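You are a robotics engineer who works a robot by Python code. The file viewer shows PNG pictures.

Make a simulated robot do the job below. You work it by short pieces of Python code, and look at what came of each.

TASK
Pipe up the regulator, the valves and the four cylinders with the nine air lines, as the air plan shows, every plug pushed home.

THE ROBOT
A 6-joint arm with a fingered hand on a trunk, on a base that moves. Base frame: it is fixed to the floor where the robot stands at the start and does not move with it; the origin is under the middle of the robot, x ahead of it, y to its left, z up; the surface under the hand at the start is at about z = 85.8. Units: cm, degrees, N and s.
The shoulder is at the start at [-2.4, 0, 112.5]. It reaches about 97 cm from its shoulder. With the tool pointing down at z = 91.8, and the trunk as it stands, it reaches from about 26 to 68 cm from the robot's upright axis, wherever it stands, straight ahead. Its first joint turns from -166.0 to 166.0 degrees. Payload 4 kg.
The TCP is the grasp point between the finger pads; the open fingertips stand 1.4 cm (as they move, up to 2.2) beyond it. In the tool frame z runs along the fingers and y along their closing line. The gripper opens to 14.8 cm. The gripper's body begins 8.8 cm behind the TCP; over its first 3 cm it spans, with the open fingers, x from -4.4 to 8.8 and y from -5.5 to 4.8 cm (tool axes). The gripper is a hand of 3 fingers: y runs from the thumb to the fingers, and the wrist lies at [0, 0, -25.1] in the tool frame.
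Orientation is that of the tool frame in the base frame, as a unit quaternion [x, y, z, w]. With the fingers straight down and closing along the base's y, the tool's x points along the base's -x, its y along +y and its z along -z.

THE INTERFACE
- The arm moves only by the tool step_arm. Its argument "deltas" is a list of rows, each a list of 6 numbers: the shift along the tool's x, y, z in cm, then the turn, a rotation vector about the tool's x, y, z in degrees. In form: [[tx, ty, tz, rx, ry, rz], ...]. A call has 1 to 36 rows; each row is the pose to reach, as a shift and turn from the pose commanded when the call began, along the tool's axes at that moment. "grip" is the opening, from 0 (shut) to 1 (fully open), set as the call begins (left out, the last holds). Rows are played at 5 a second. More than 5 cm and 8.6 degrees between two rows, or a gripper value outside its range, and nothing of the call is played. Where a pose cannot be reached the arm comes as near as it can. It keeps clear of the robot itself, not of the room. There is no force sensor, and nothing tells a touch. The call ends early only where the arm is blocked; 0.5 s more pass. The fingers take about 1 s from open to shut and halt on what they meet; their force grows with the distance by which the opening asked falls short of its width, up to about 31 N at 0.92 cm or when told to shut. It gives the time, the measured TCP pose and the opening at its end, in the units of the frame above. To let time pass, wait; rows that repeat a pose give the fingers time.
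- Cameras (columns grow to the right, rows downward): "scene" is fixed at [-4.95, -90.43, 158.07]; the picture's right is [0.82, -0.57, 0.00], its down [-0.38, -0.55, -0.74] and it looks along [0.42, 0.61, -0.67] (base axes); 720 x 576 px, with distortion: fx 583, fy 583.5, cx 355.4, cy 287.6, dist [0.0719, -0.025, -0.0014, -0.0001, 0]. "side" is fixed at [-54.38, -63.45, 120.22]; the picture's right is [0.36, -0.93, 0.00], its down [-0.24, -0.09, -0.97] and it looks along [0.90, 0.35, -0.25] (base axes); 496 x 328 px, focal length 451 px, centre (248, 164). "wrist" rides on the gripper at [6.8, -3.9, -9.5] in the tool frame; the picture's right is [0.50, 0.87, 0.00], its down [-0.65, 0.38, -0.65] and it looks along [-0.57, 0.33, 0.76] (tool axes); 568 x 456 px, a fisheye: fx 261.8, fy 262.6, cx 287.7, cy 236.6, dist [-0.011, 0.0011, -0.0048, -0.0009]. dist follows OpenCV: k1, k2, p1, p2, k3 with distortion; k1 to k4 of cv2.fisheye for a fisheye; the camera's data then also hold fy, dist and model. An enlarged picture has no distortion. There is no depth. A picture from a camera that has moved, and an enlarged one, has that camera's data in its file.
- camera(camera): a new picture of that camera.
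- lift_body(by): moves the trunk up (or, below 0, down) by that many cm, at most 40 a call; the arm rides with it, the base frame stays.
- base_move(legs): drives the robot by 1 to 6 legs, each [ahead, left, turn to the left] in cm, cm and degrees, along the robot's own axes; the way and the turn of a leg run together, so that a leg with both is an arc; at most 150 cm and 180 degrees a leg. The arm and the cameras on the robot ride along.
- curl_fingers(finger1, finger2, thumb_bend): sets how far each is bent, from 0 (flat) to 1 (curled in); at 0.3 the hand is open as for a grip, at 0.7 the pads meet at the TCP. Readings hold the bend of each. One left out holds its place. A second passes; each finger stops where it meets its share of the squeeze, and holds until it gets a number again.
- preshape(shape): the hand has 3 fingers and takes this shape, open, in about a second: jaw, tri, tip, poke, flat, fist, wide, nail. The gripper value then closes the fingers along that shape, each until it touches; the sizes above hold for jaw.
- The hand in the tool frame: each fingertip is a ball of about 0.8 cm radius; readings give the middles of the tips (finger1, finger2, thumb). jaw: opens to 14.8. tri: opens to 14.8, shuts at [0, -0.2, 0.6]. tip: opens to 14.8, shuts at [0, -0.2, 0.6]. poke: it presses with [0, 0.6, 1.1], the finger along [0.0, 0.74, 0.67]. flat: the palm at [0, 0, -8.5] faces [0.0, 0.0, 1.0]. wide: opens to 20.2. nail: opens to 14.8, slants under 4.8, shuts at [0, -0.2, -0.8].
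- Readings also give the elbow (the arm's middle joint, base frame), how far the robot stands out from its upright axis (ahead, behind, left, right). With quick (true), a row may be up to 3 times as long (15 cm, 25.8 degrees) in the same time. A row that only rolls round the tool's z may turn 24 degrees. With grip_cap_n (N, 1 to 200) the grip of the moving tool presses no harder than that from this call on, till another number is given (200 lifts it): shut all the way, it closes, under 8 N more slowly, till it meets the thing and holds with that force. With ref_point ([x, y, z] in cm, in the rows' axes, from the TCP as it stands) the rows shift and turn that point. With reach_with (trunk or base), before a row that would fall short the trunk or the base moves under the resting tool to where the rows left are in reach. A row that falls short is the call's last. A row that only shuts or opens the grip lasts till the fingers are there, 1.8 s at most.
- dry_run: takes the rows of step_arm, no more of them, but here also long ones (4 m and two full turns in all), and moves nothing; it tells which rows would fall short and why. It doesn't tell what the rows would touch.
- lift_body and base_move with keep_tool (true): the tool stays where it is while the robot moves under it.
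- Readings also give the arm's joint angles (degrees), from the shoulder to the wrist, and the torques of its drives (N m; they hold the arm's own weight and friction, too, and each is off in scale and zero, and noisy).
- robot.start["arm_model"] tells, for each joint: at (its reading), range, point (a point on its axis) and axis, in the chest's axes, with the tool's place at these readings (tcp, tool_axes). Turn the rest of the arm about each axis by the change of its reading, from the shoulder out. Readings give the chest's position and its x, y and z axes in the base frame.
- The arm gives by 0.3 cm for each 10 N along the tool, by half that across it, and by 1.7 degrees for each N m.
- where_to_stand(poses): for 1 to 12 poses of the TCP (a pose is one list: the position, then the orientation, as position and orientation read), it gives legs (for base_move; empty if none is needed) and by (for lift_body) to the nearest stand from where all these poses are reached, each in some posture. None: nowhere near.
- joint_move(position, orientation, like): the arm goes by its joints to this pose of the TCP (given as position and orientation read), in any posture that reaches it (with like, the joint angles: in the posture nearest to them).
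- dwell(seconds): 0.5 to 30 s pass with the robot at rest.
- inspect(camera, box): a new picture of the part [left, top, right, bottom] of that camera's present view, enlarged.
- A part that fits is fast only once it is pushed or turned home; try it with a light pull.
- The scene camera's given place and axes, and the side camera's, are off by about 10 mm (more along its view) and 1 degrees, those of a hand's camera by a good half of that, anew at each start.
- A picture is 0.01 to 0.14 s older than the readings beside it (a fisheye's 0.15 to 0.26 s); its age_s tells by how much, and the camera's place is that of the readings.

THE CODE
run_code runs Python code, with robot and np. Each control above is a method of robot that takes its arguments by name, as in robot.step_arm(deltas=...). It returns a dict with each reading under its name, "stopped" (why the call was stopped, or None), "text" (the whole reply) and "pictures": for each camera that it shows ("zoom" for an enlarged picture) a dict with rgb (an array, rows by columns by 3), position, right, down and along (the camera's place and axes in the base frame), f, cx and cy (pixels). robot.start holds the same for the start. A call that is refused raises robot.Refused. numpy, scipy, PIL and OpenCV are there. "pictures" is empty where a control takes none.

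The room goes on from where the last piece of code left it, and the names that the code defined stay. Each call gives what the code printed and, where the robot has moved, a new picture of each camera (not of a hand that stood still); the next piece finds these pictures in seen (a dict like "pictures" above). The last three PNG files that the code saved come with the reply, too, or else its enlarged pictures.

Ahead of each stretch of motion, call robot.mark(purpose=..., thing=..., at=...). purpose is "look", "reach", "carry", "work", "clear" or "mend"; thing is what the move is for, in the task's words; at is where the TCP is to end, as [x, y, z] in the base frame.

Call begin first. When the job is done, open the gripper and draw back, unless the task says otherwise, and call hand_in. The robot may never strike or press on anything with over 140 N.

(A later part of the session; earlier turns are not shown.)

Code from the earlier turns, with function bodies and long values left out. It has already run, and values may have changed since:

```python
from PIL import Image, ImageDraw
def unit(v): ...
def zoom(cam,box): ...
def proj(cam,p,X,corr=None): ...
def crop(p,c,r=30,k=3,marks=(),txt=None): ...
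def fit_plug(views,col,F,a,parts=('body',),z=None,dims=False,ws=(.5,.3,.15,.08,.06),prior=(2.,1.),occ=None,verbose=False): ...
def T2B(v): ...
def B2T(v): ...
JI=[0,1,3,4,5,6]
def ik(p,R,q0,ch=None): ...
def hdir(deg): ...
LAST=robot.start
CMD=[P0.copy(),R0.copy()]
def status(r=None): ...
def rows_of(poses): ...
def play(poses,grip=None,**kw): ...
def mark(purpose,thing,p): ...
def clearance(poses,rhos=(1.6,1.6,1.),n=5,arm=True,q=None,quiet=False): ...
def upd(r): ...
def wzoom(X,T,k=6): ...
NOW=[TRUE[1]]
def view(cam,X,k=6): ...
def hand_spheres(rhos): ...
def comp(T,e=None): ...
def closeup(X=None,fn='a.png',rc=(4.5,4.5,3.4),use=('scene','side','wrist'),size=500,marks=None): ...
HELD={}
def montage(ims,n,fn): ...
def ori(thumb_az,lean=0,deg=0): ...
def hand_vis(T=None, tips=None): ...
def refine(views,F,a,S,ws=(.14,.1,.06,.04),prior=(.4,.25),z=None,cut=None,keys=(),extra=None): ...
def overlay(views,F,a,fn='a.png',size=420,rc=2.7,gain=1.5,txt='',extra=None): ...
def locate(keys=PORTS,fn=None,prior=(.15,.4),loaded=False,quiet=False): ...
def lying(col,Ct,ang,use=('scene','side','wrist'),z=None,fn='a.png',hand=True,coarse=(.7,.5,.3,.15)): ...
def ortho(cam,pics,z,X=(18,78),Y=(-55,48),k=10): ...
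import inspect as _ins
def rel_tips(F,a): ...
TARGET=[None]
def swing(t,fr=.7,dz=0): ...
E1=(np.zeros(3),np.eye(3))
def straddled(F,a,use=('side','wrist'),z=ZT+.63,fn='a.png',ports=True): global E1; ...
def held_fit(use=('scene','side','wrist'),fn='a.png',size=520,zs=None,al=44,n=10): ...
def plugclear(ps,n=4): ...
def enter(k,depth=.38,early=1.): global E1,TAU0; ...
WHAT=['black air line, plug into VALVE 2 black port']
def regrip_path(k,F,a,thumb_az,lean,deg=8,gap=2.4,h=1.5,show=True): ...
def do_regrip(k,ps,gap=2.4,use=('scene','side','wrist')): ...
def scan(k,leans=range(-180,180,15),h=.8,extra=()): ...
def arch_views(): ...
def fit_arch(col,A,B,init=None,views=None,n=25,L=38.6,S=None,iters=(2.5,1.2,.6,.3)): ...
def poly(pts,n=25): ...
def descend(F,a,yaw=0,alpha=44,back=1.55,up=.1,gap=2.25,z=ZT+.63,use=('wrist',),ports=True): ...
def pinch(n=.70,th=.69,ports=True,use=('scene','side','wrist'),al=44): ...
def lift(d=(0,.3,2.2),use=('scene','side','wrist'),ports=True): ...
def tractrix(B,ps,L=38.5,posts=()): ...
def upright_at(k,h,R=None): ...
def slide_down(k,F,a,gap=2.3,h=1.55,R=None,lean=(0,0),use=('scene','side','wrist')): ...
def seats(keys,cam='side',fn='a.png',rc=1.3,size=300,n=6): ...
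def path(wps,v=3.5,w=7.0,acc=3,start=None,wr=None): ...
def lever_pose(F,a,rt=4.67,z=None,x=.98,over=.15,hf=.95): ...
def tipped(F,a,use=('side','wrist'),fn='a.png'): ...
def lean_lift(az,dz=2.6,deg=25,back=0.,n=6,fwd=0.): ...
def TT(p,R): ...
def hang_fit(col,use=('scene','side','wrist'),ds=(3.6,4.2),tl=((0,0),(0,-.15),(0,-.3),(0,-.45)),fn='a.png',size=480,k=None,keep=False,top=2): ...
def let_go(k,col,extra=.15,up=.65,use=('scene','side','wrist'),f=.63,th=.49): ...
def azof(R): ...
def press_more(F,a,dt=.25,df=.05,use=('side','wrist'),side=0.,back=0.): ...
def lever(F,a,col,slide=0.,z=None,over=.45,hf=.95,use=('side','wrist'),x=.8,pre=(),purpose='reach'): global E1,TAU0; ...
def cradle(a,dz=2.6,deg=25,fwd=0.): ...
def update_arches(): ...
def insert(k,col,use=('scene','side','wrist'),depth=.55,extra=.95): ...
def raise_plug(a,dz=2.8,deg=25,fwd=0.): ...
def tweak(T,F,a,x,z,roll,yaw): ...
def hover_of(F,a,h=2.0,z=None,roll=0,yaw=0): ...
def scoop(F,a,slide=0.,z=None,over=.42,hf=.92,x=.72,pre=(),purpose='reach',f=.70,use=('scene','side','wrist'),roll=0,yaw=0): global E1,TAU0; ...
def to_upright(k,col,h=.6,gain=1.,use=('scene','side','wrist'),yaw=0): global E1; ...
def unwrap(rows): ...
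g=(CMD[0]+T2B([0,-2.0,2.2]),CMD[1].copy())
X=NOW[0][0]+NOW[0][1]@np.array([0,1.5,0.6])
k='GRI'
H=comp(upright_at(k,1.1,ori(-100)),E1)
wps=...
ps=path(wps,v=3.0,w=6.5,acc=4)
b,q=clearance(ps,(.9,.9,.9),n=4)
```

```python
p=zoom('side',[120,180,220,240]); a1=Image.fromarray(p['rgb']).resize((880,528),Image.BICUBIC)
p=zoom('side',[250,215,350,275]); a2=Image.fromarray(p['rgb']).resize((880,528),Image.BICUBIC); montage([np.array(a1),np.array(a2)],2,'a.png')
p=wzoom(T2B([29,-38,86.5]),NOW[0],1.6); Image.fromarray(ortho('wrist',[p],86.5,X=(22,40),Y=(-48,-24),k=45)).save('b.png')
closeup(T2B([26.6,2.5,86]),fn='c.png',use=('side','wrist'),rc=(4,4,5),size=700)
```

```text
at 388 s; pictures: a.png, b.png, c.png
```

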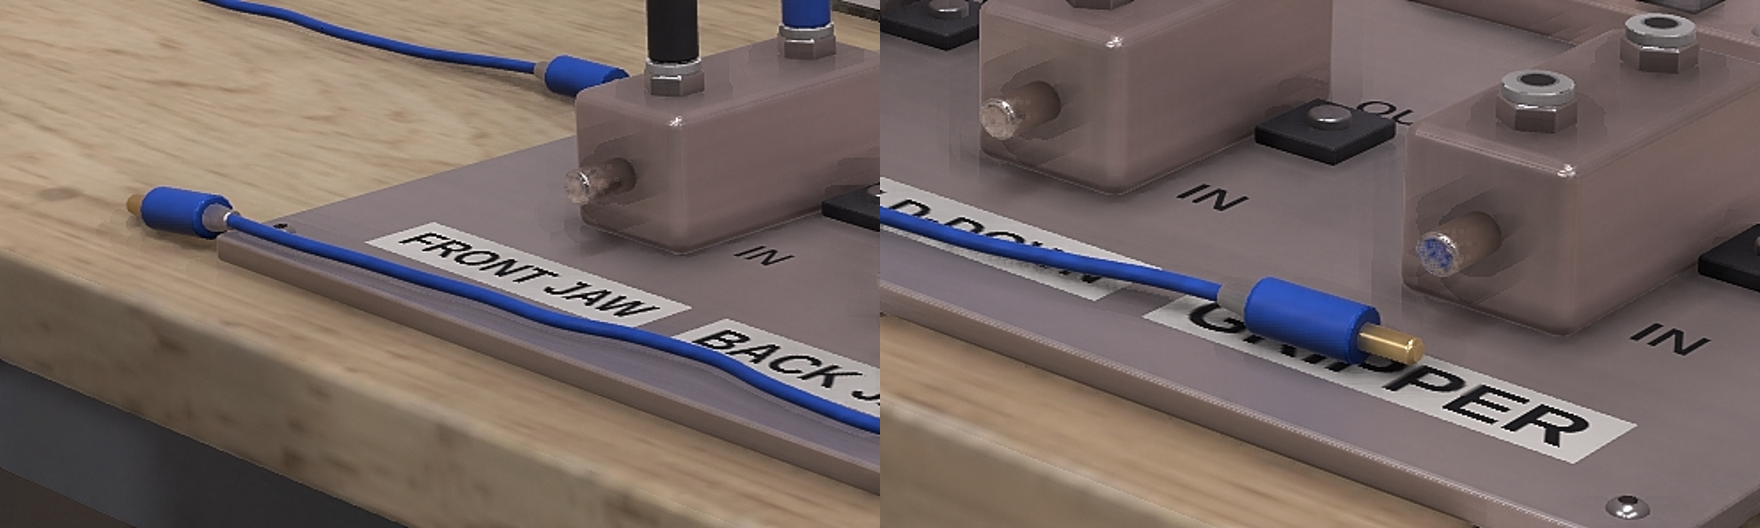

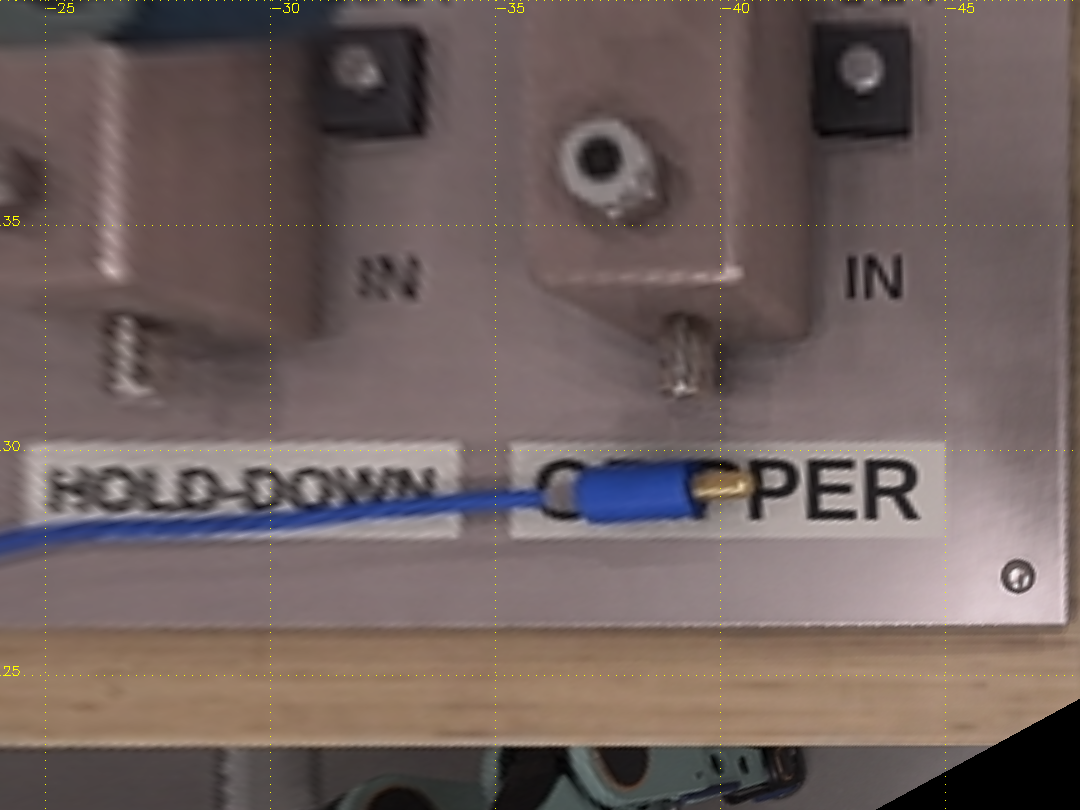

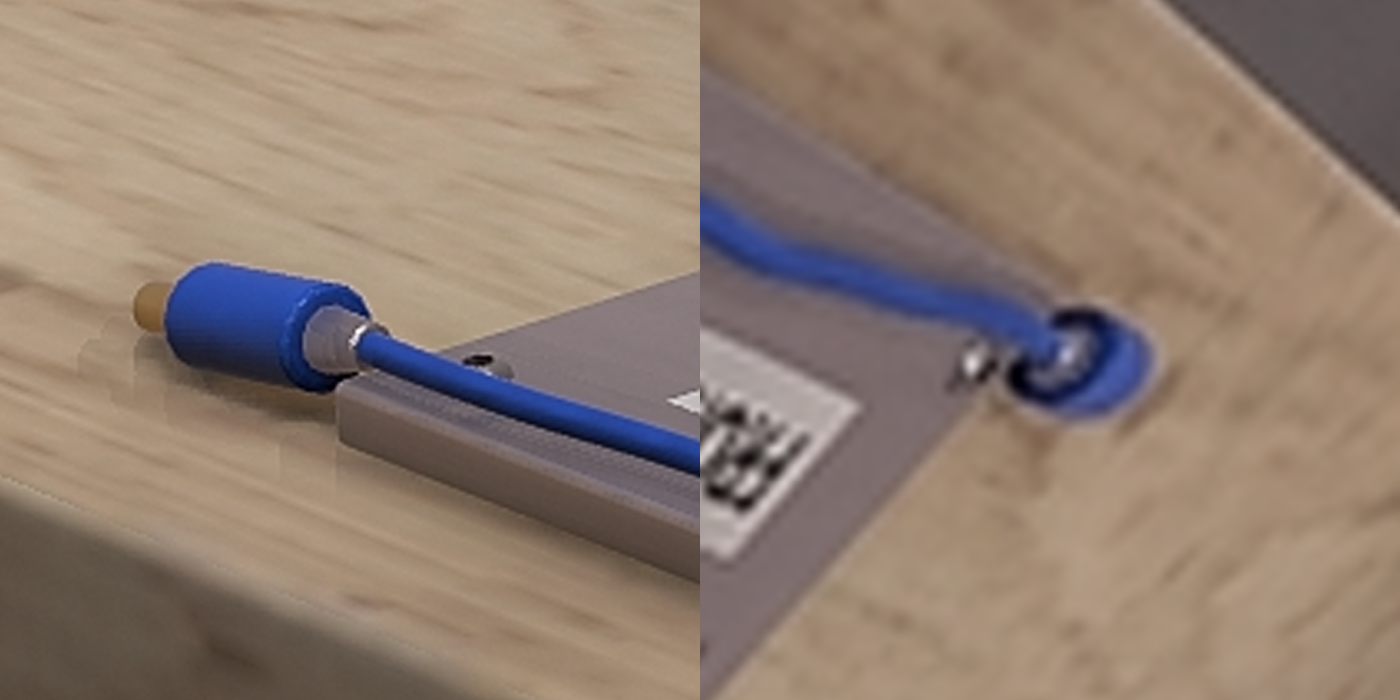

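```python
ZB=85.9; C=T2B([29.05,-38.2,ZB+.63]); views=[(cam,view(cam,C,6 if cam!='wrist' else 4)) for cam in('scene','side','wrist')]
Fb,ab,inf=refine(views,C+hdir(-86)*1.2,hdir(-86),hand_vis(),ws=(.3,.2,.12,.07,.05)); print(inf['score'],inf['n'],B2T(Fb).round(2),B2T(ab).round(3)); overlay(views,Fb,ab,'a.png',450,rc=3.4)
for roll in(0,4):
    Hh=hover_of(Fb,ab,h=-.4,z=ZB,roll=roll); clearance([Hh],(2.07,2.07,4.7),n=4); S_,N_=hand_spheres((2.07,2.07,4.7)); X=B2T(Hh[0]+S_[:,:3]@Hh[1].T)
    d=np.hypot(np.maximum(30.5-X[:,0],0),np.maximum(np.hypot(X[:,1]+39.9,X[:,2]-88)-.5,0))-S_[:,3]; print('rod',d.min().round(2),N_[d.argmin()])
```

```text
237.4784201970029 [62, 26, 6, 63, 29, 5, 60, 29, 8] [ 29.18 -39.51  86.56] [ 0.08  -0.996 -0.025]
1 rows; clear: [(0.17, 'board', 'f0_0', 0), (0.87, 'table', 'f0_0', 0), (0.95, 'HD', 'f1_7', 0), (1.99, 'GR', 'f2_5', 0)]
   ik err 0.00 qmin [  69.   34.    0.  113.   12.   29. -153.] qmax [  69.   34.    0.  113.   12.   29. -153.] max step 0 end [  69.   34.    0.  113.   12.   29. -153.]
rod 0.39 f2_2
1 rows; clear: [(0.05, 'board', 'f0_0', 0), (0.75, 'table', 'f0_0', 0), (1.07, 'HD', 'f1_7', 0), (2.09, 'GR', 'f2_1', 0)]
   ik err 0.00 qmin [  71.   33.    0.  116.   21.   27. -162.] qmax [  71.   33.    0.  116.   21.   27. -162.] max step 0 end [  71.   33.    0.  116.   21.   27. -162.]
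rod 0.45 f2_1
at 388 s; pictures: a.png
```

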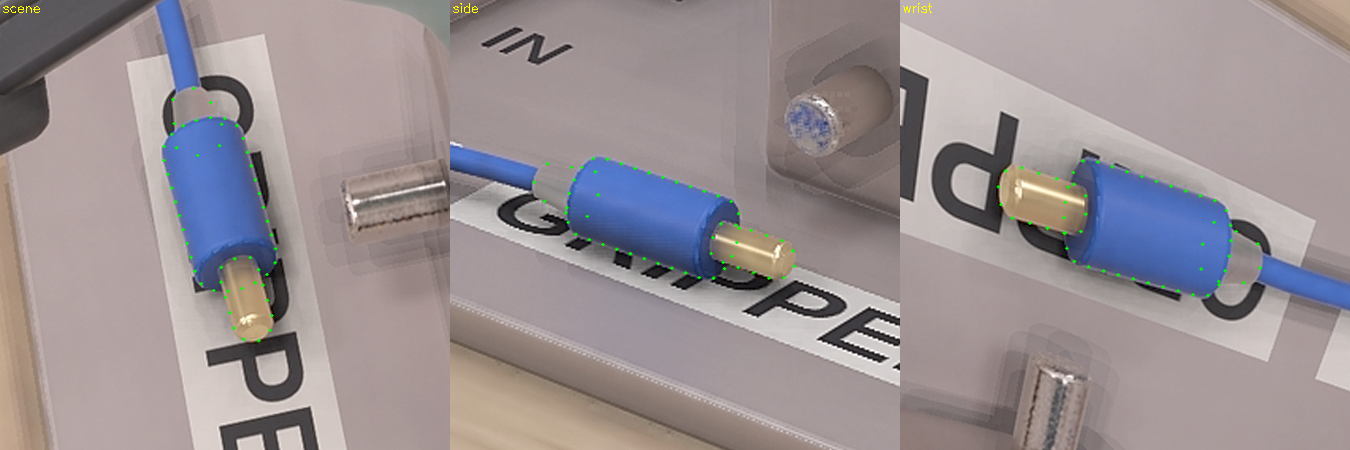

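```python
ZB=85.93; Hh=hover_of(Fb,ab,h=1.9,z=ZB); WHAT[0]='dropped first plug of the blue line, for GRIPPER IN'; mark('mend',WHAT[0],Hh[0])
upd(robot.curl_fingers(finger1=.63,finger2=.63,thumb_bend=.49))
wps=[TT((30.5,-37.5,96),ori(-91,-100,12)),TT((28.7,-35.7,92.3),Hh[1]),Hh]; ps=path(wps,v=2.5,w=7,acc=3); clearance(ps,(2.07,2.07,4.7),n=5)
play(ps+[Hh]*3); status(); TARGET[0]=None; locate()
Fb,ab=lying('b',B2T(Fb-ab*1.2)[:2],-85.4,use=('side','wrist'),z=ZB+.63,fn='a.png',coarse=(.15,)); rel_tips(Fb,ab)
```

```text
10 rows; clear: [(1.62, 'HD', 'f1_4', 9), (2.05, 'GR', 'f2_1', 9), (2.5, 'board', 'f0_0', 9), (3.19, 'portHDI', 'f1_6', 9), (3.2, 'table', 'f0_0', 9)]
   ik err 0.00 qmin [  69.   28.    0.   70.   11.   32. -155.] qmax [  78.   49.    0.  113.   24.   85. -146.] max step 10.0 end [  69.   31.    0.  113.   11.   32. -152.]
t 392.1 stopped None TCP(table) [ 29.07 -35.42  89.66] err [ 0.21  0.16 -0.09] [ 0.15 -0.01  0.19] gap 4.48 bend [0.63, 0.63, 0.49]
   tips [[1.72, 1.03, 0.56], [-1.86, 1.06, 0.57], [-0.07, -4.74, 0.61]] q [69.1, 30.9, 0.0, 113.0, 11.6, 32.4, -152.2] tau [1.48, -17.94, 0.35, -2.99, 0.02, -0.07, 0.01]
located by 7 ports: true-cmd [0.2  0.14 0.03] [ 0.2  -0.03  0.18] res 5.6
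front [ 29.18 -39.5   86.56] dir -86.1 [63, 28, 8, 63, 35, 14] score 160
tips along [-5.07 -5.16  0.67] side [ 1.57 -2.01 -0.31] up [2.59 2.58 2.75] z [89.19 89.18 89.31]
at 392 s; pictures: scene, wrist, side, a.png
```

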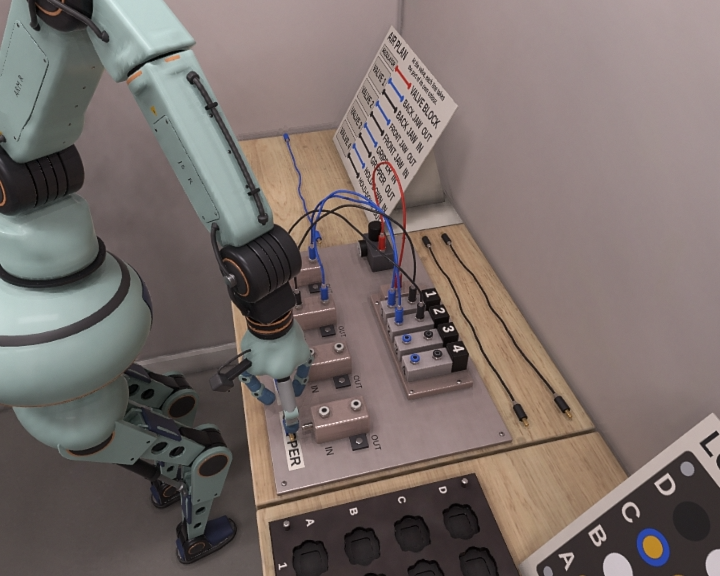

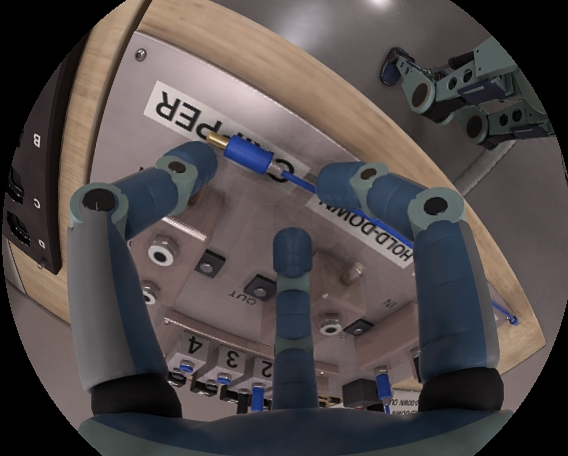

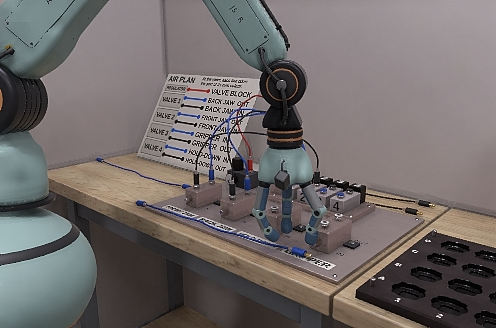

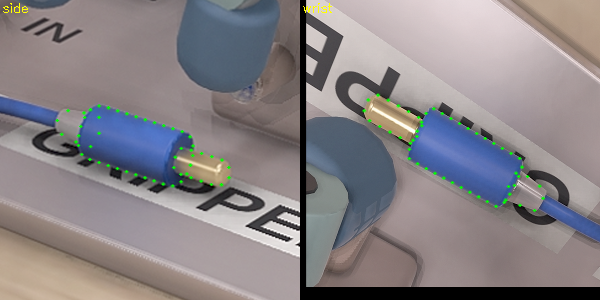

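```python
src=_ins.getsource(scoop).replace("robot.step_arm(deltas=rows_of(ps))","robot.step_arm(deltas=rows_of(ps),grip_cap_n=200)"); exec(src,globals())
F,a=scoop(Fb,ab,z=ZB,over=.42,purpose='mend',use=('side','wrist'))
```

```text
pressed [[1.72, 1.03, 0.56], [-1.86, 1.06, 0.57], [-0.07, -4.74, 0.61]]
force [-0.  -0.3  1.1] [[0.75, 0.37, 0.58], [-0.75, 0.41, 0.55], [0.06, -4.83, 0.4]]
  99 [54, 14, 9, 58, 2, 14] [ 28.98 -39.51  86.57] pitch 17.2
tips along [-4.2  -4.2   0.69] side [ 0.53 -0.97 -0.01] up [-1.02 -1.    0.81] z [86.83 86.86 87.14]
at 395 s; pictures: scene, wrist, side, a.png
```

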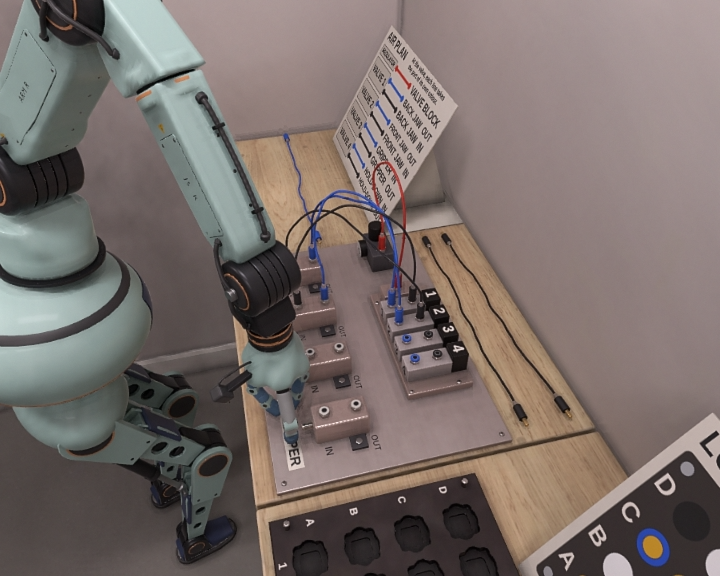

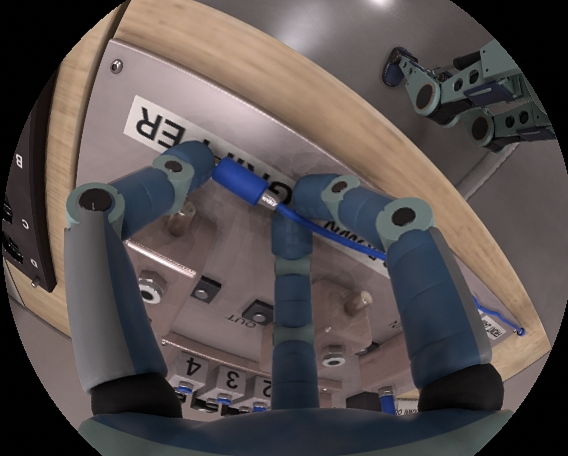

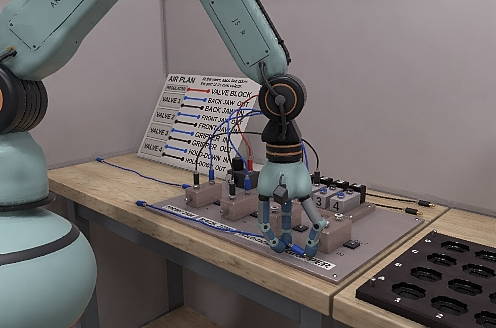

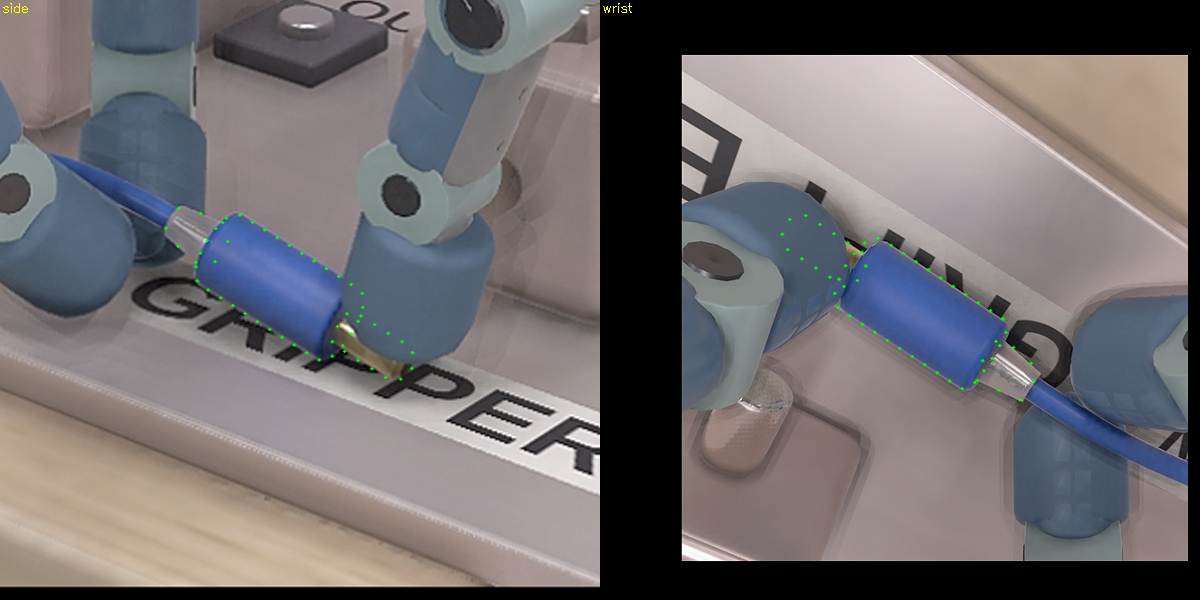

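```python
b,_=clearance(lean_lift(-88,3.2,32,n=7,fwd=-.5),(.9,.9,4.7),n=4)
def raise_plug(a,dz=2.8,deg=25,fwd=0.,purpose='carry'):
    t=B2T(a); az=np.degrees(np.arctan2(t[1],t[0]))
    ps=lean_lift(az,dz,deg,fwd=fwd,n=6 if deg<=28 else 7); mark(purpose,WHAT[0],ps[-1][0]); play(ps+ps[-1:]); NOW[0]=(CMD[0]+E1[0],E1[1]@CMD[1]); print(LAST['fingertips'],LAST['joint angles']); closeup(NOW[0][0]+NOW[0][1][:,2]*1.5,rc=(5,5,4.5))
if b['HD'][0]>.5: raise_plug(hdir(-88),dz=3.2,deg=32,fwd=-.5,purpose='mend')
```

```text
7 rows; clear: [(0.49, 'board', 'f1_0', 0), (1.19, 'table', 'f1_0', 0), (1.2, 'HD', 'f1_6', 4), (2.28, 'GR', 'f2_5', 0)]
   ik err 0.00 qmin [  55.   25.    0.  113.  -93.   15. -152.] qmax [ 69.  33.   0. 132.  12.  30. -37.] max step 42.0 end [ 55.  25.   0. 132. -93.  21. -37.]
[[0.75, 0.37, 0.58], [-0.75, 0.41, 0.55], [0.05, -4.7, 0.67]] [55.2, 25.4, 0.0, 131.4, -94.8, 20.7, -35.4]
at 397 s; pictures: scene, wrist, side, a.png
```

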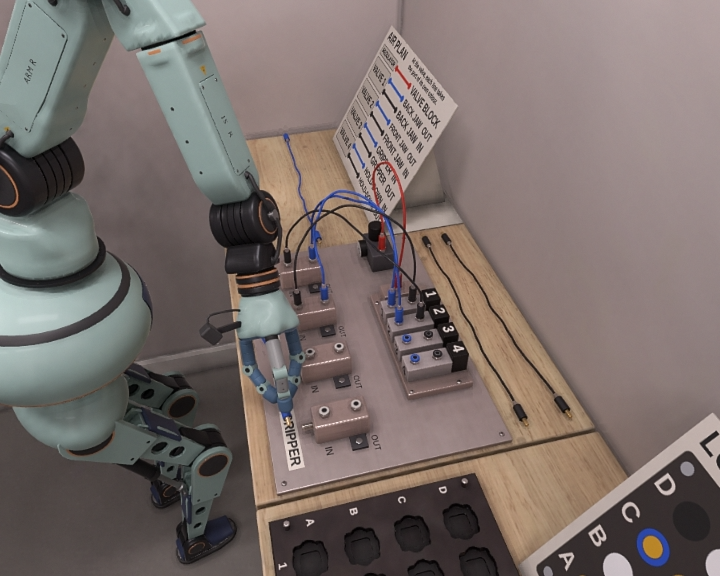

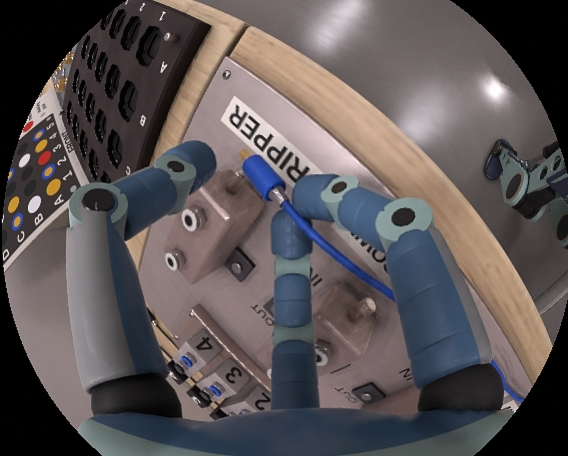

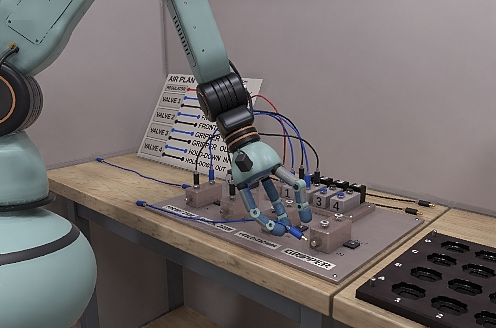

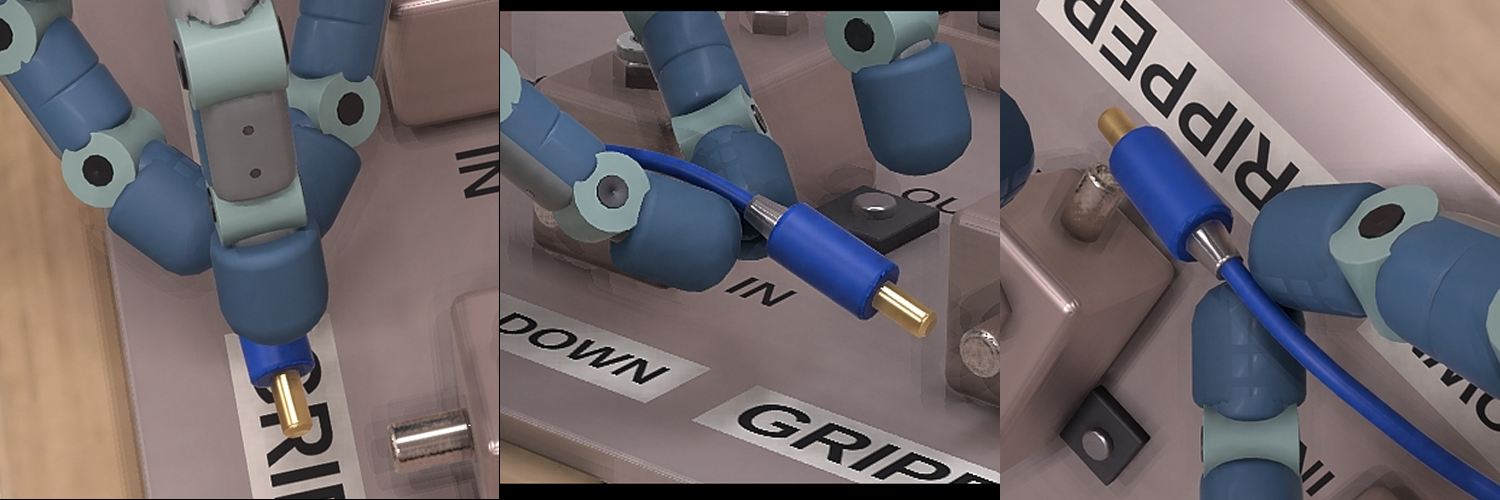

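```python
r=upd(robot.curl_fingers(thumb_bend=.71)); print(LAST['fingertips']); locate(quiet=True)
F,a=hang_fit('b',ds=(3.6,4.1),tl=((0,0),(0,-.2),(0,-.4)),size=450); print('boot end',(HELD['F']-HELD['a']*3.18).round(2))
k='GRI'; H=comp(upright_at(k,1.1,ori(-100)),E1)
wps=[TT((29.3,-32,96),ori(-90,90,27)),TT((31,-28.8,102.5),ori(-92,90,17)),TT((33,-31,105.3),ori(-95,90,8)),TT((34.3,-36,104),ori(-98,-100,0)),TT((34.4,-39.8,100.3),ori(-100,-100,8)),H]
ps=path(wps,v=2.4,w=6,acc=3); b,q=clearance(ps,(.9,.9,.9),n=6); plugclear(ps,4)
print([round(float(np.linalg.norm(B2T(p[0])-[26.6,1.5,86.3])),1) for p in ps])
```

```text
[[0.91, 0.55, 0.67], [-0.86, 0.56, 0.67], [0.01, 0.14, 0.18]]
  50 [48, 29, 6, 8, 21, 6, 16, 10, 0] tip [ 28.98 -39.6   86.94] axis [-0.011 -0.633 -0.774] F [ 0.   -1.48  4.55] [ 0.04 -0.1   0.99]
  49 [40, 34, 4, 9, 28, 5, 6, 9, 0] tip [ 28.73 -39.29  86.61] axis [-0.117 -0.802 -0.586] F [ 0.09 -0.74  4.74] [ 0.16 -0.34  0.93]
boot end [-0.12 -1.16  1.39]
17 rows; clear: [(1.47, 'HD', 'f1_5', 0), (2.44, 'portHDI', 'f1_8', 0), (3.14, 'GR', 'f1_0', 0), (3.78, 'board', 'f1_0', 0), (4.48, 'table', 'f1_0', 0), (5.21, 'portGRI', 'f2_1', 0)]
   ik err 0.00 qmin [  54.    9.    0.   89.  -91.   20. -140.] qmax [ 72.  32.   0. 132.  16.  63. -39.] max step 17.0 end [  72.   31.    0.   95.   16.   54. -140.]
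   plug: [(1.16, 'portGRI'), (1.49, 'board'), (2.01, 'GR'), (2.19, 'table')]
[36.7, 36.3, 35.7, 35.1, 34.6, 34.2, 34.2, 35.3, 37.3, 39.2, 40.9, 42.4, 43.7, 44.4, 43.8, 43.0, 42.8]
at 399 s; pictures: scene, wrist, side, a.png
```

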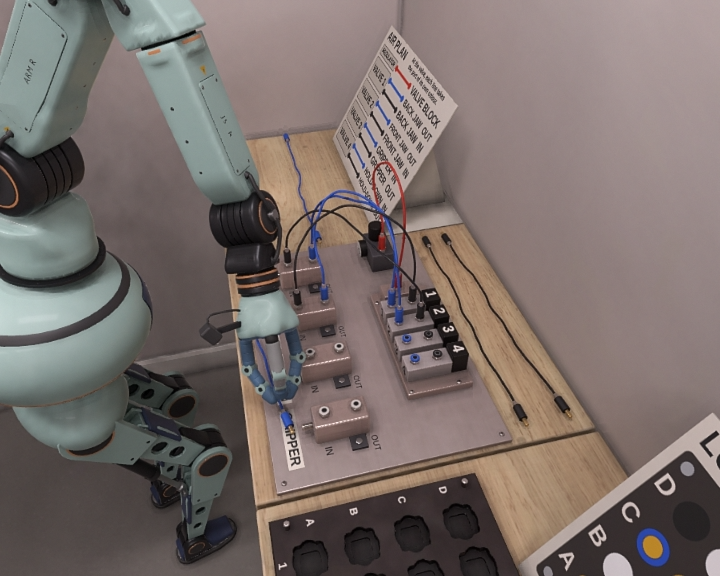

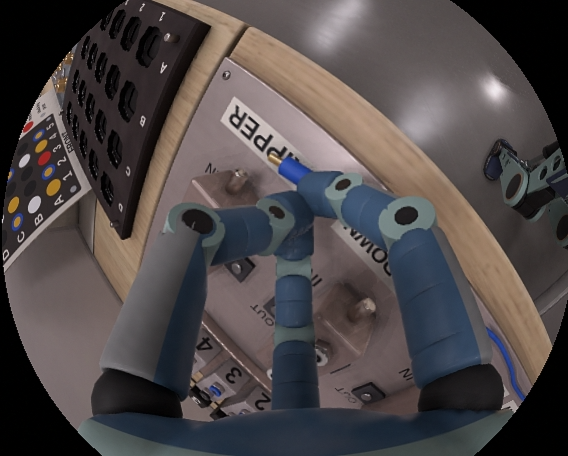

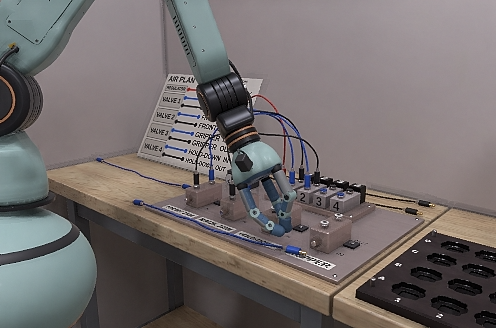

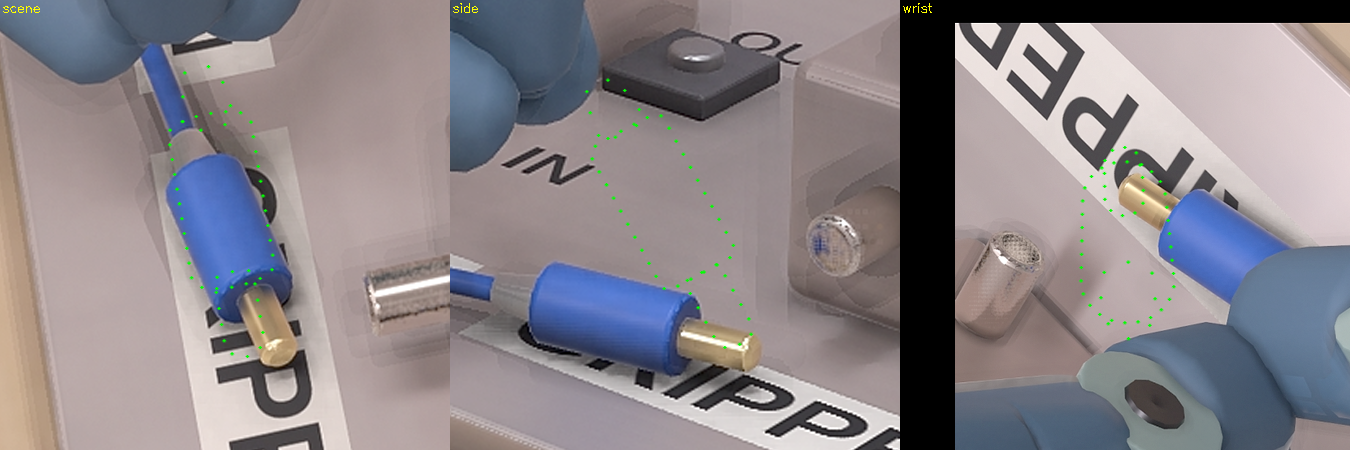

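```python
C=T2B([28.8,-38.1,ZB+.63]); views=[(cam,view(cam,C,6)) for cam in('scene','side')]
Fb,ab,inf=fit_plug(views,'b',C+hdir(-78)*1.2,hdir(-78),z=ZB+.63,ws=(.5,.3,.15)); Fb,ab,inf=refine(views,Fb,ab,hand_vis(),ws=(.2,.12,.07,.05)); print(inf['score'],inf['n'],B2T(Fb).round(2),B2T(ab).round(3)); overlay(views,Fb,ab,'b.png',450,rc=3.4)
Hh=hover_of(Fb,ab,h=1.6,z=ZB); ps=path([Hh],v=2,w=6,acc=2); b,q=clearance(ps,(2.07,2.07,4.7),n=5)
T_=hover_of(Fb,ab,h=-.4,z=ZB); clearance([T_],(2.07,2.07,4.7),n=4,q=q); X=B2T(T_[0]+S_[:,:3]@T_[1].T); d=np.hypot(np.maximum(30.5-X[:,0],0),np.maximum(np.hypot(X[:,1]+39.9,X[:,2]-88)-.5,0))-S_[:,3]; print('rod',d.min().round(2),N_[d.argmin()])
clearance([tuple(CMD)],(2.07,2.07,4.7),n=4)
```

```text
94.60984490062569 [55, 23, 3, 53, 20, 8] [ 29.37 -38.86  86.52] [ 0.195 -0.98  -0.034]
8 rows; clear: [(0.67, 'HD', 'f1_5', 2), (1.51, 'portHDI', 'f1_8', 0), (1.74, 'GR', 'f2_2', 7), (2.2, 'board', 'f0_0', 7), (2.9, 'table', 'f0_0', 7)]
   ik err 0.00 qmin [  56.   25.    0.  115.  -90.   13. -159.] qmax [ 69.  30.   0. 131.  12.  31. -40.] max step 32.0 end [  69.   30.    0.  115.   12.   31. -159.]
1 rows; clear: [(0.05, 'HD', 'f1_7', 0), (0.2, 'board', 'f0_0', 0), (0.9, 'table', 'f0_0', 0), (1.63, 'GR', 'f2_5', 0)]
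   ik err 0.00 qmin [  69.   33.    0.  115.   13.   29. -160.] qmax [  69.   33.    0.  115.   13.   29. -160.] max step 0 end [  69.   33.    0.  115.   13.   29. -160.]
rod 0.09 f2_3
1 rows; clear: [(0.7, 'HD', 'f1_5', 0), (1.47, 'portHDI', 'f1_8', 0), (2.84, 'GR', 'f1_0', 0), (3.13, 'board', 'f1_0', 0)]
   ik err 0.00 qmin [ 55.  25.   0. 132. -93.  21. -37.] qmax [ 55.  25.   0. 132. -93.  21. -37.] max step 0 end [ 55.  25.   0. 132. -93.  21. -37.]
at 399 s; pictures: b.png
```

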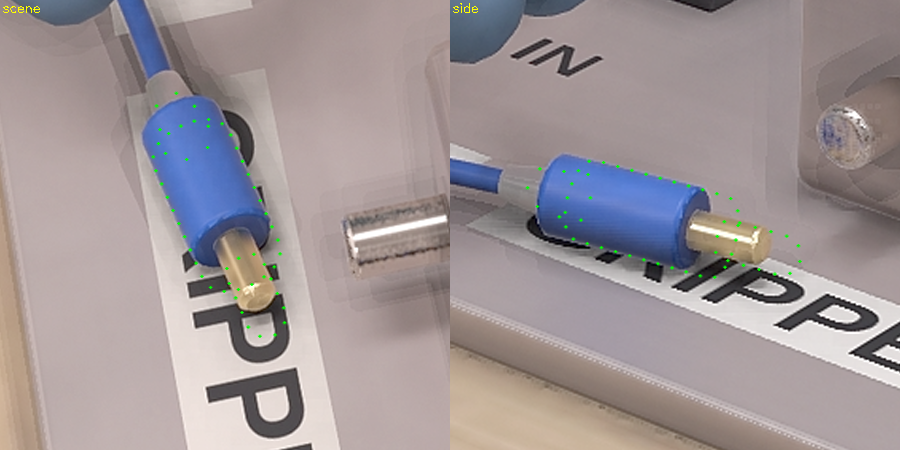

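```python
rs=[refine(views,Fb-ab*s,ab,hand_vis(),ws=(.2,.12,.07,.05)) for s in(.3,.55,.8)]; Fb,ab,inf=max(rs,key=lambda t:t[2]['score']); print(inf['score'],inf['n'],B2T(Fb).round(2),B2T(ab).round(3)); overlay(views,Fb,ab,'b.png',450,rc=3.4)
# rod end by triangulation
for cam,p in views: pass
def rodclear(T_,rh=(2.07,2.07,4.7),X0=30.6):
    S_,N_=hand_spheres(rh); X=B2T(T_[0]+S_[:,:3]@T_[1].T); d=np.min([np.hypot(np.maximum(X0-X[:,0],0),np.maximum(np.hypot(X[:,1]-y,X[:,2]-88)-.5,0))-S_[:,3] for y in(-39.9,-28.7,-17.6,-6.4)],0); return d.min().round(2),N_[d.argmin()]
ims=[]
for cam,p in views:
    pts=T2B([[x,-39.9,88.] for x in(30,30.5,31,31.5,32)]); ims.append(crop(p,proj(cam,p,pts[2])[0],r=110,k=2,marks=[(proj(cam,p,pts),(0,255,0))]))
montage(ims,2,'c.png')
for roll,yaw in((0,0),(3,0),(5,0),(3,3),(3,-3)):
    T_=hover_of(Fb,ab,h=-.4,z=ZB,roll=roll,yaw=yaw); b,q_=clearance([T_],(2.07,2.07,4.7),quiet=True,q=q); print(roll,yaw,q_[JI].round(0),sorted([(v[0],kk,v[1]) for kk,v in b.items()])[:3],rodclear(T_))
```

```text
154.76319402705323 [63, 26, 5, 62, 29, 5] [ 29.27 -38.39  86.56] [ 0.188 -0.982 -0.004]
0 0 [  68.   32.  116.   13.   28. -159.] [(-0.27, 'HD', 'f1_6'), (0.2, 'board', 'f0_0'), (0.9, 'table', 'f0_0')] (np.float64(0.29), 'f2_2')
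3 0 [  70.   32.  117.   20.   27. -167.] [(-0.15, 'HD', 'f1_6'), (0.11, 'board', 'f0_0'), (0.81, 'table', 'f0_0')] (np.float64(0.35), 'f2_2')
5 0 [  71.   32.  118.   25.   26. -172.] [(-0.05, 'HD', 'f1_6'), (0.05, 'board', 'f0_0'), (0.75, 'table', 'f0_0')] (np.float64(0.39), 'f2_2')
3 3 [  70.   32.  117.   20.   27. -170.] [(0.09, 'HD', 'f1_6'), (0.11, 'board', 'f0_0'), (0.81, 'table', 'f0_0')] (np.float64(0.34), 'f2_2')
3 -3 [  69.   32.  117.   19.   27. -163.] [(-0.19, 'HD', 'f1_6'), (0.11, 'board', 'f0_0'), (0.81, 'table', 'f0_0')] (np.float64(0.36), 'f2_2')
at 399 s; pictures: b.png, c.png
```

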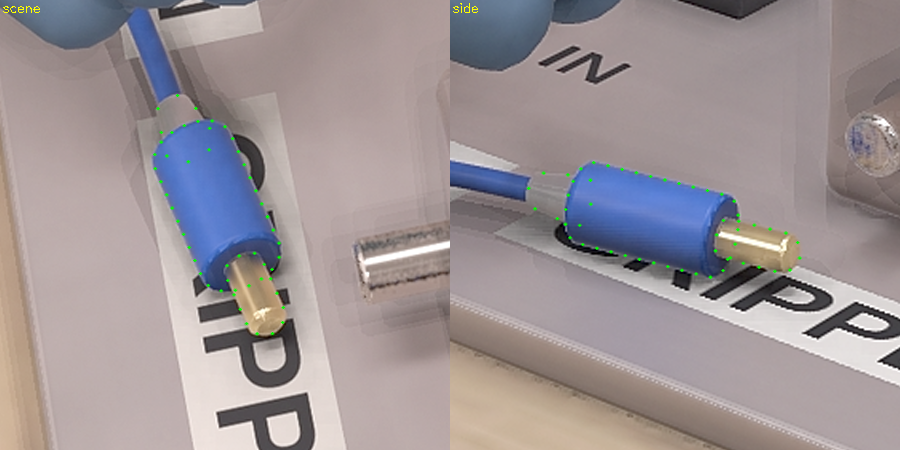

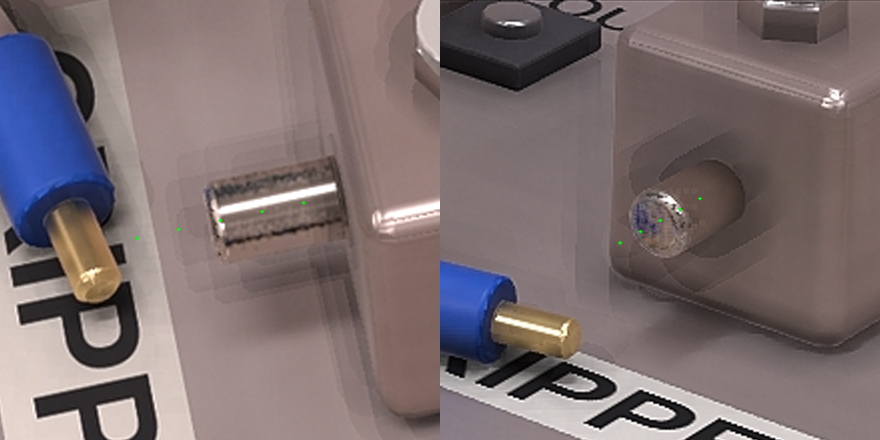

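```python
Hh=hover_of(Fb,ab,h=1.6,z=ZB,roll=2); mark('mend',WHAT[0],Hh[0]); upd(robot.curl_fingers(finger1=.635,finger2=.645,thumb_bend=.49))
ps=path([Hh],v=2,w=5.5,acc=2); play(ps+[Hh]*3); status(); TARGET[0]=None; locate()
Fb,ab=lying('b',B2T(Fb-ab*1.2)[:2],-79.2,use=('side','wrist'),z=ZB+.63,fn='a.png',coarse=(.15,)); rel_tips(Fb,ab)
```

```text
t 402.4 stopped None TCP(table) [ 28.64 -34.7   89.31] err [ 0.12 -0.18 -0.14] [-0.24 -0.44 -0.13] gap 4.58 bend [0.63, 0.64, 0.49]
   tips [[1.84, 1.11, 0.63], [-1.58, 0.96, 0.61], [0.03, -4.61, 0.57]] q [69.6, 29.8, 0.0, 116.5, 16.6, 29.0, -163.3] tau [1.42, -17.21, -0.25, -2.79, -0.04, -0.2, -0.02]
located by 4 ports: true-cmd [ 0.12 -0.01  0.  ] [-0.16 -0.26 -0.06] res 0.2
front [ 29.28 -38.38  86.55] dir -79.0 [62, 29, 10, 63, 28, 16] score 173
tips along [-5.01 -4.85  0.71] side [ 1.7  -1.71 -0.07] up [2.14 2.3  2.5 ] z [88.71 88.87 89.05]
at 402 s; pictures: scene, wrist, side, a.png
```

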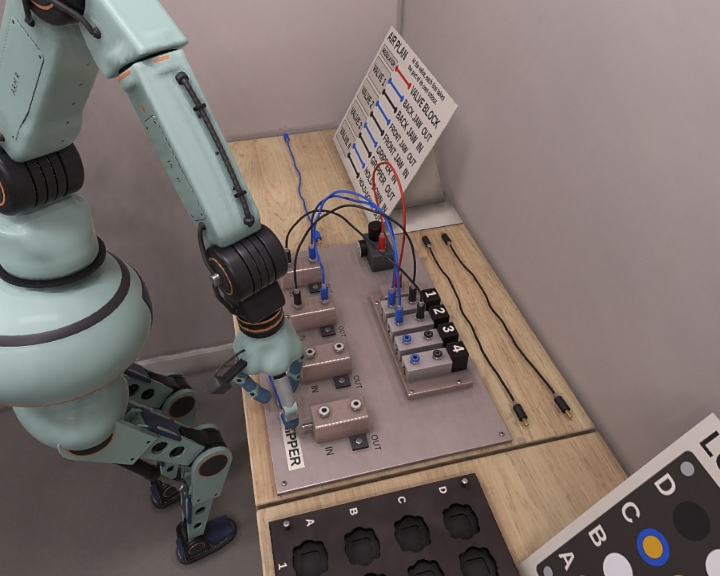

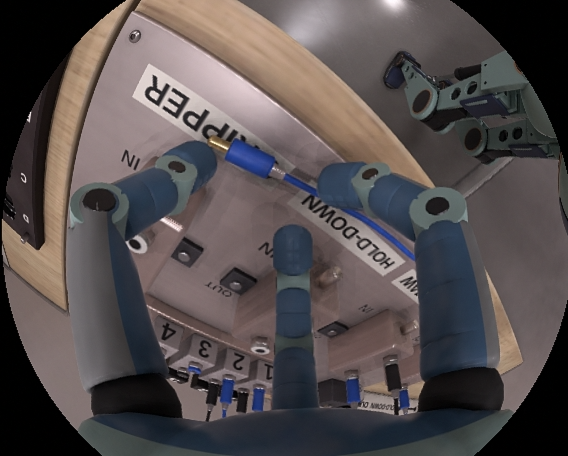

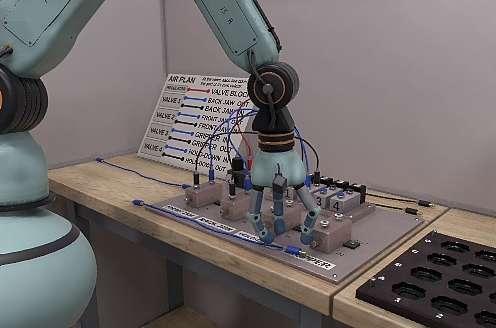

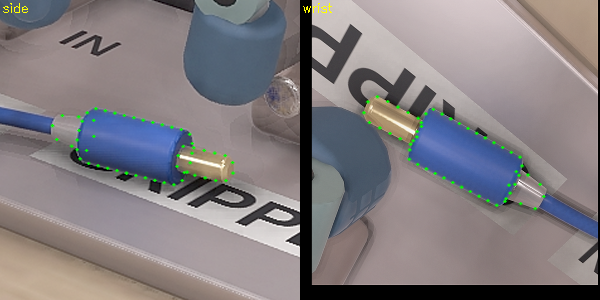

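```python
F,a=scoop(Fb,ab,z=ZB,over=.44,hf=1.0,roll=2,purpose='mend',use=('side','wrist'))
closeup(T2B([26.4,3.,86]),fn='c.png',use=('side','wrist'),rc=(4,4,5),size=600)
```

```text
pressed [[1.84, 1.11, 0.63], [-1.58, 0.96, 0.61], [0.05, -4.66, 0.48]]
force [ 0.7 -1.8  5. ] [[0.7, 0.4, 0.53], [-0.83, 0.54, 0.61], [0.02, -4.61, 0.58]]
  82 [55, 1, 9, 57, 0, 15] [ 29.03 -38.46  86.67] pitch 17.0
tips along [-4.18 -4.27  0.63] side [ 0.36 -1.17 -0.2 ] up [-0.98 -1.04  0.49] z [86.95 86.93 86.96]
at 407 s; pictures: scene, wrist, side, a.png, c.png
```

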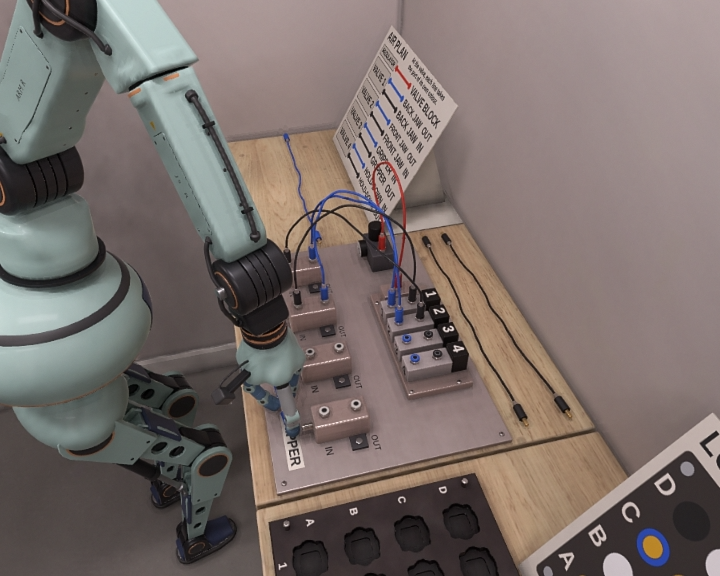

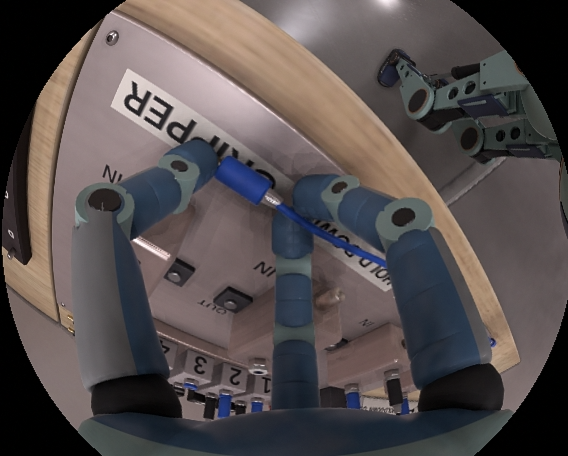

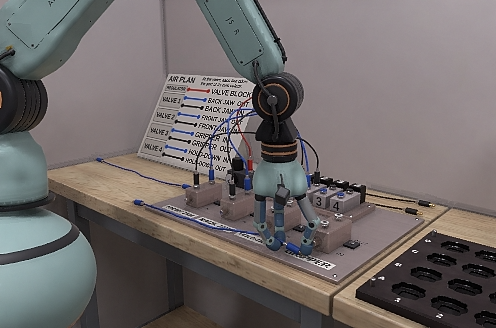

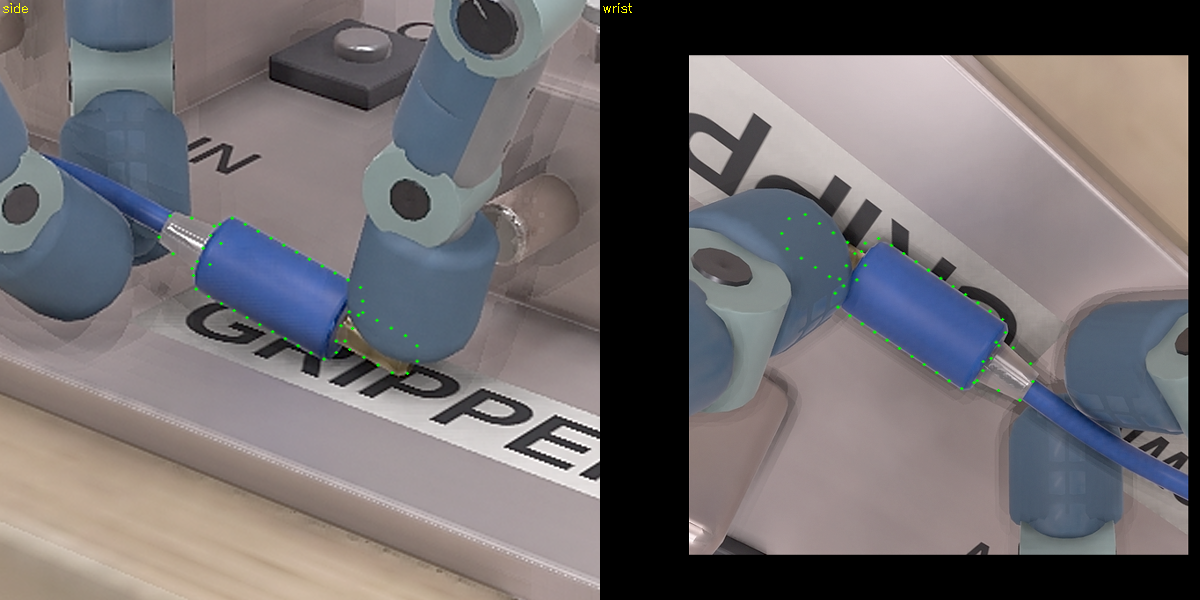

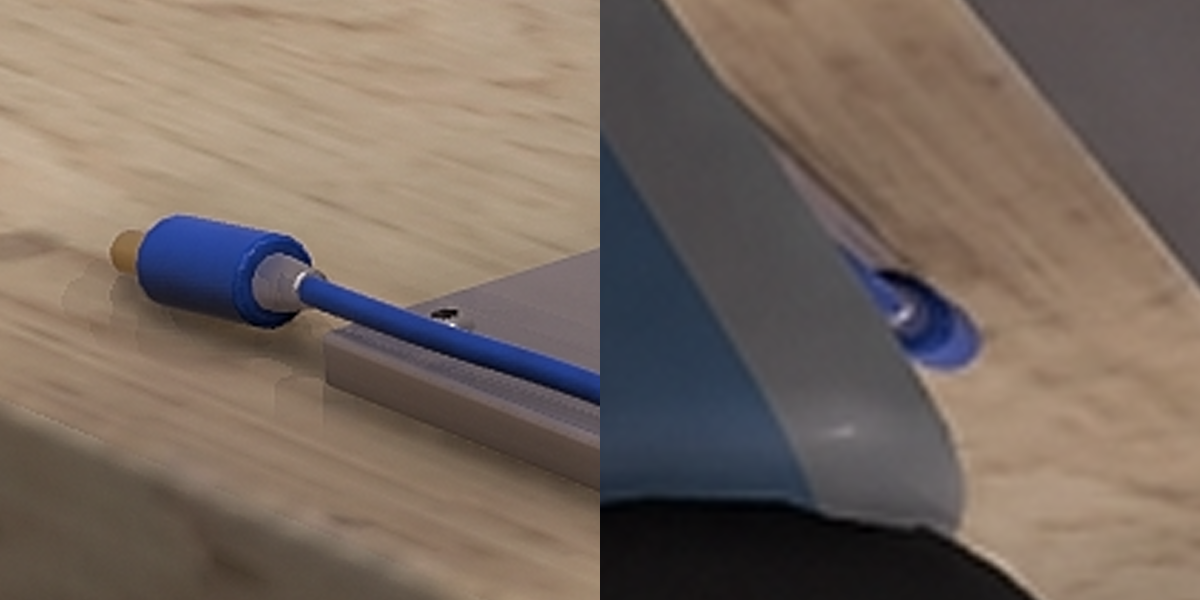

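```python
b,_=clearance(lean_lift(-80,3.5,28,n=6),(.9,.9,4.7),n=4)
if b['HD'][0]>.1: raise_plug(hdir(-80),dz=3.5,deg=28,purpose='mend')
```

```text
6 rows; clear: [(0.65, 'board', 'f0_0', 0), (0.93, 'HD', 'f1_7', 0), (1.35, 'table', 'f0_0', 0), (1.9, 'GR', 'f2_5', 0)]
   ik err 0.00 qmin [  60.   22.    0.  115. -100.    9. -164.] qmax [ 70.  32.   0. 133.  17.  30. -41.] max step 62.0 end [  60.   22.    0.  133. -100.   11.  -41.]
[[0.7, 0.4, 0.53], [-0.73, 0.32, 0.61], [0.07, -4.65, 0.55]] [60.2, 22.8, 0.0, 133.2, -102.7, 10.5, -38.5]
at 409 s; pictures: scene, wrist, side, a.png
```

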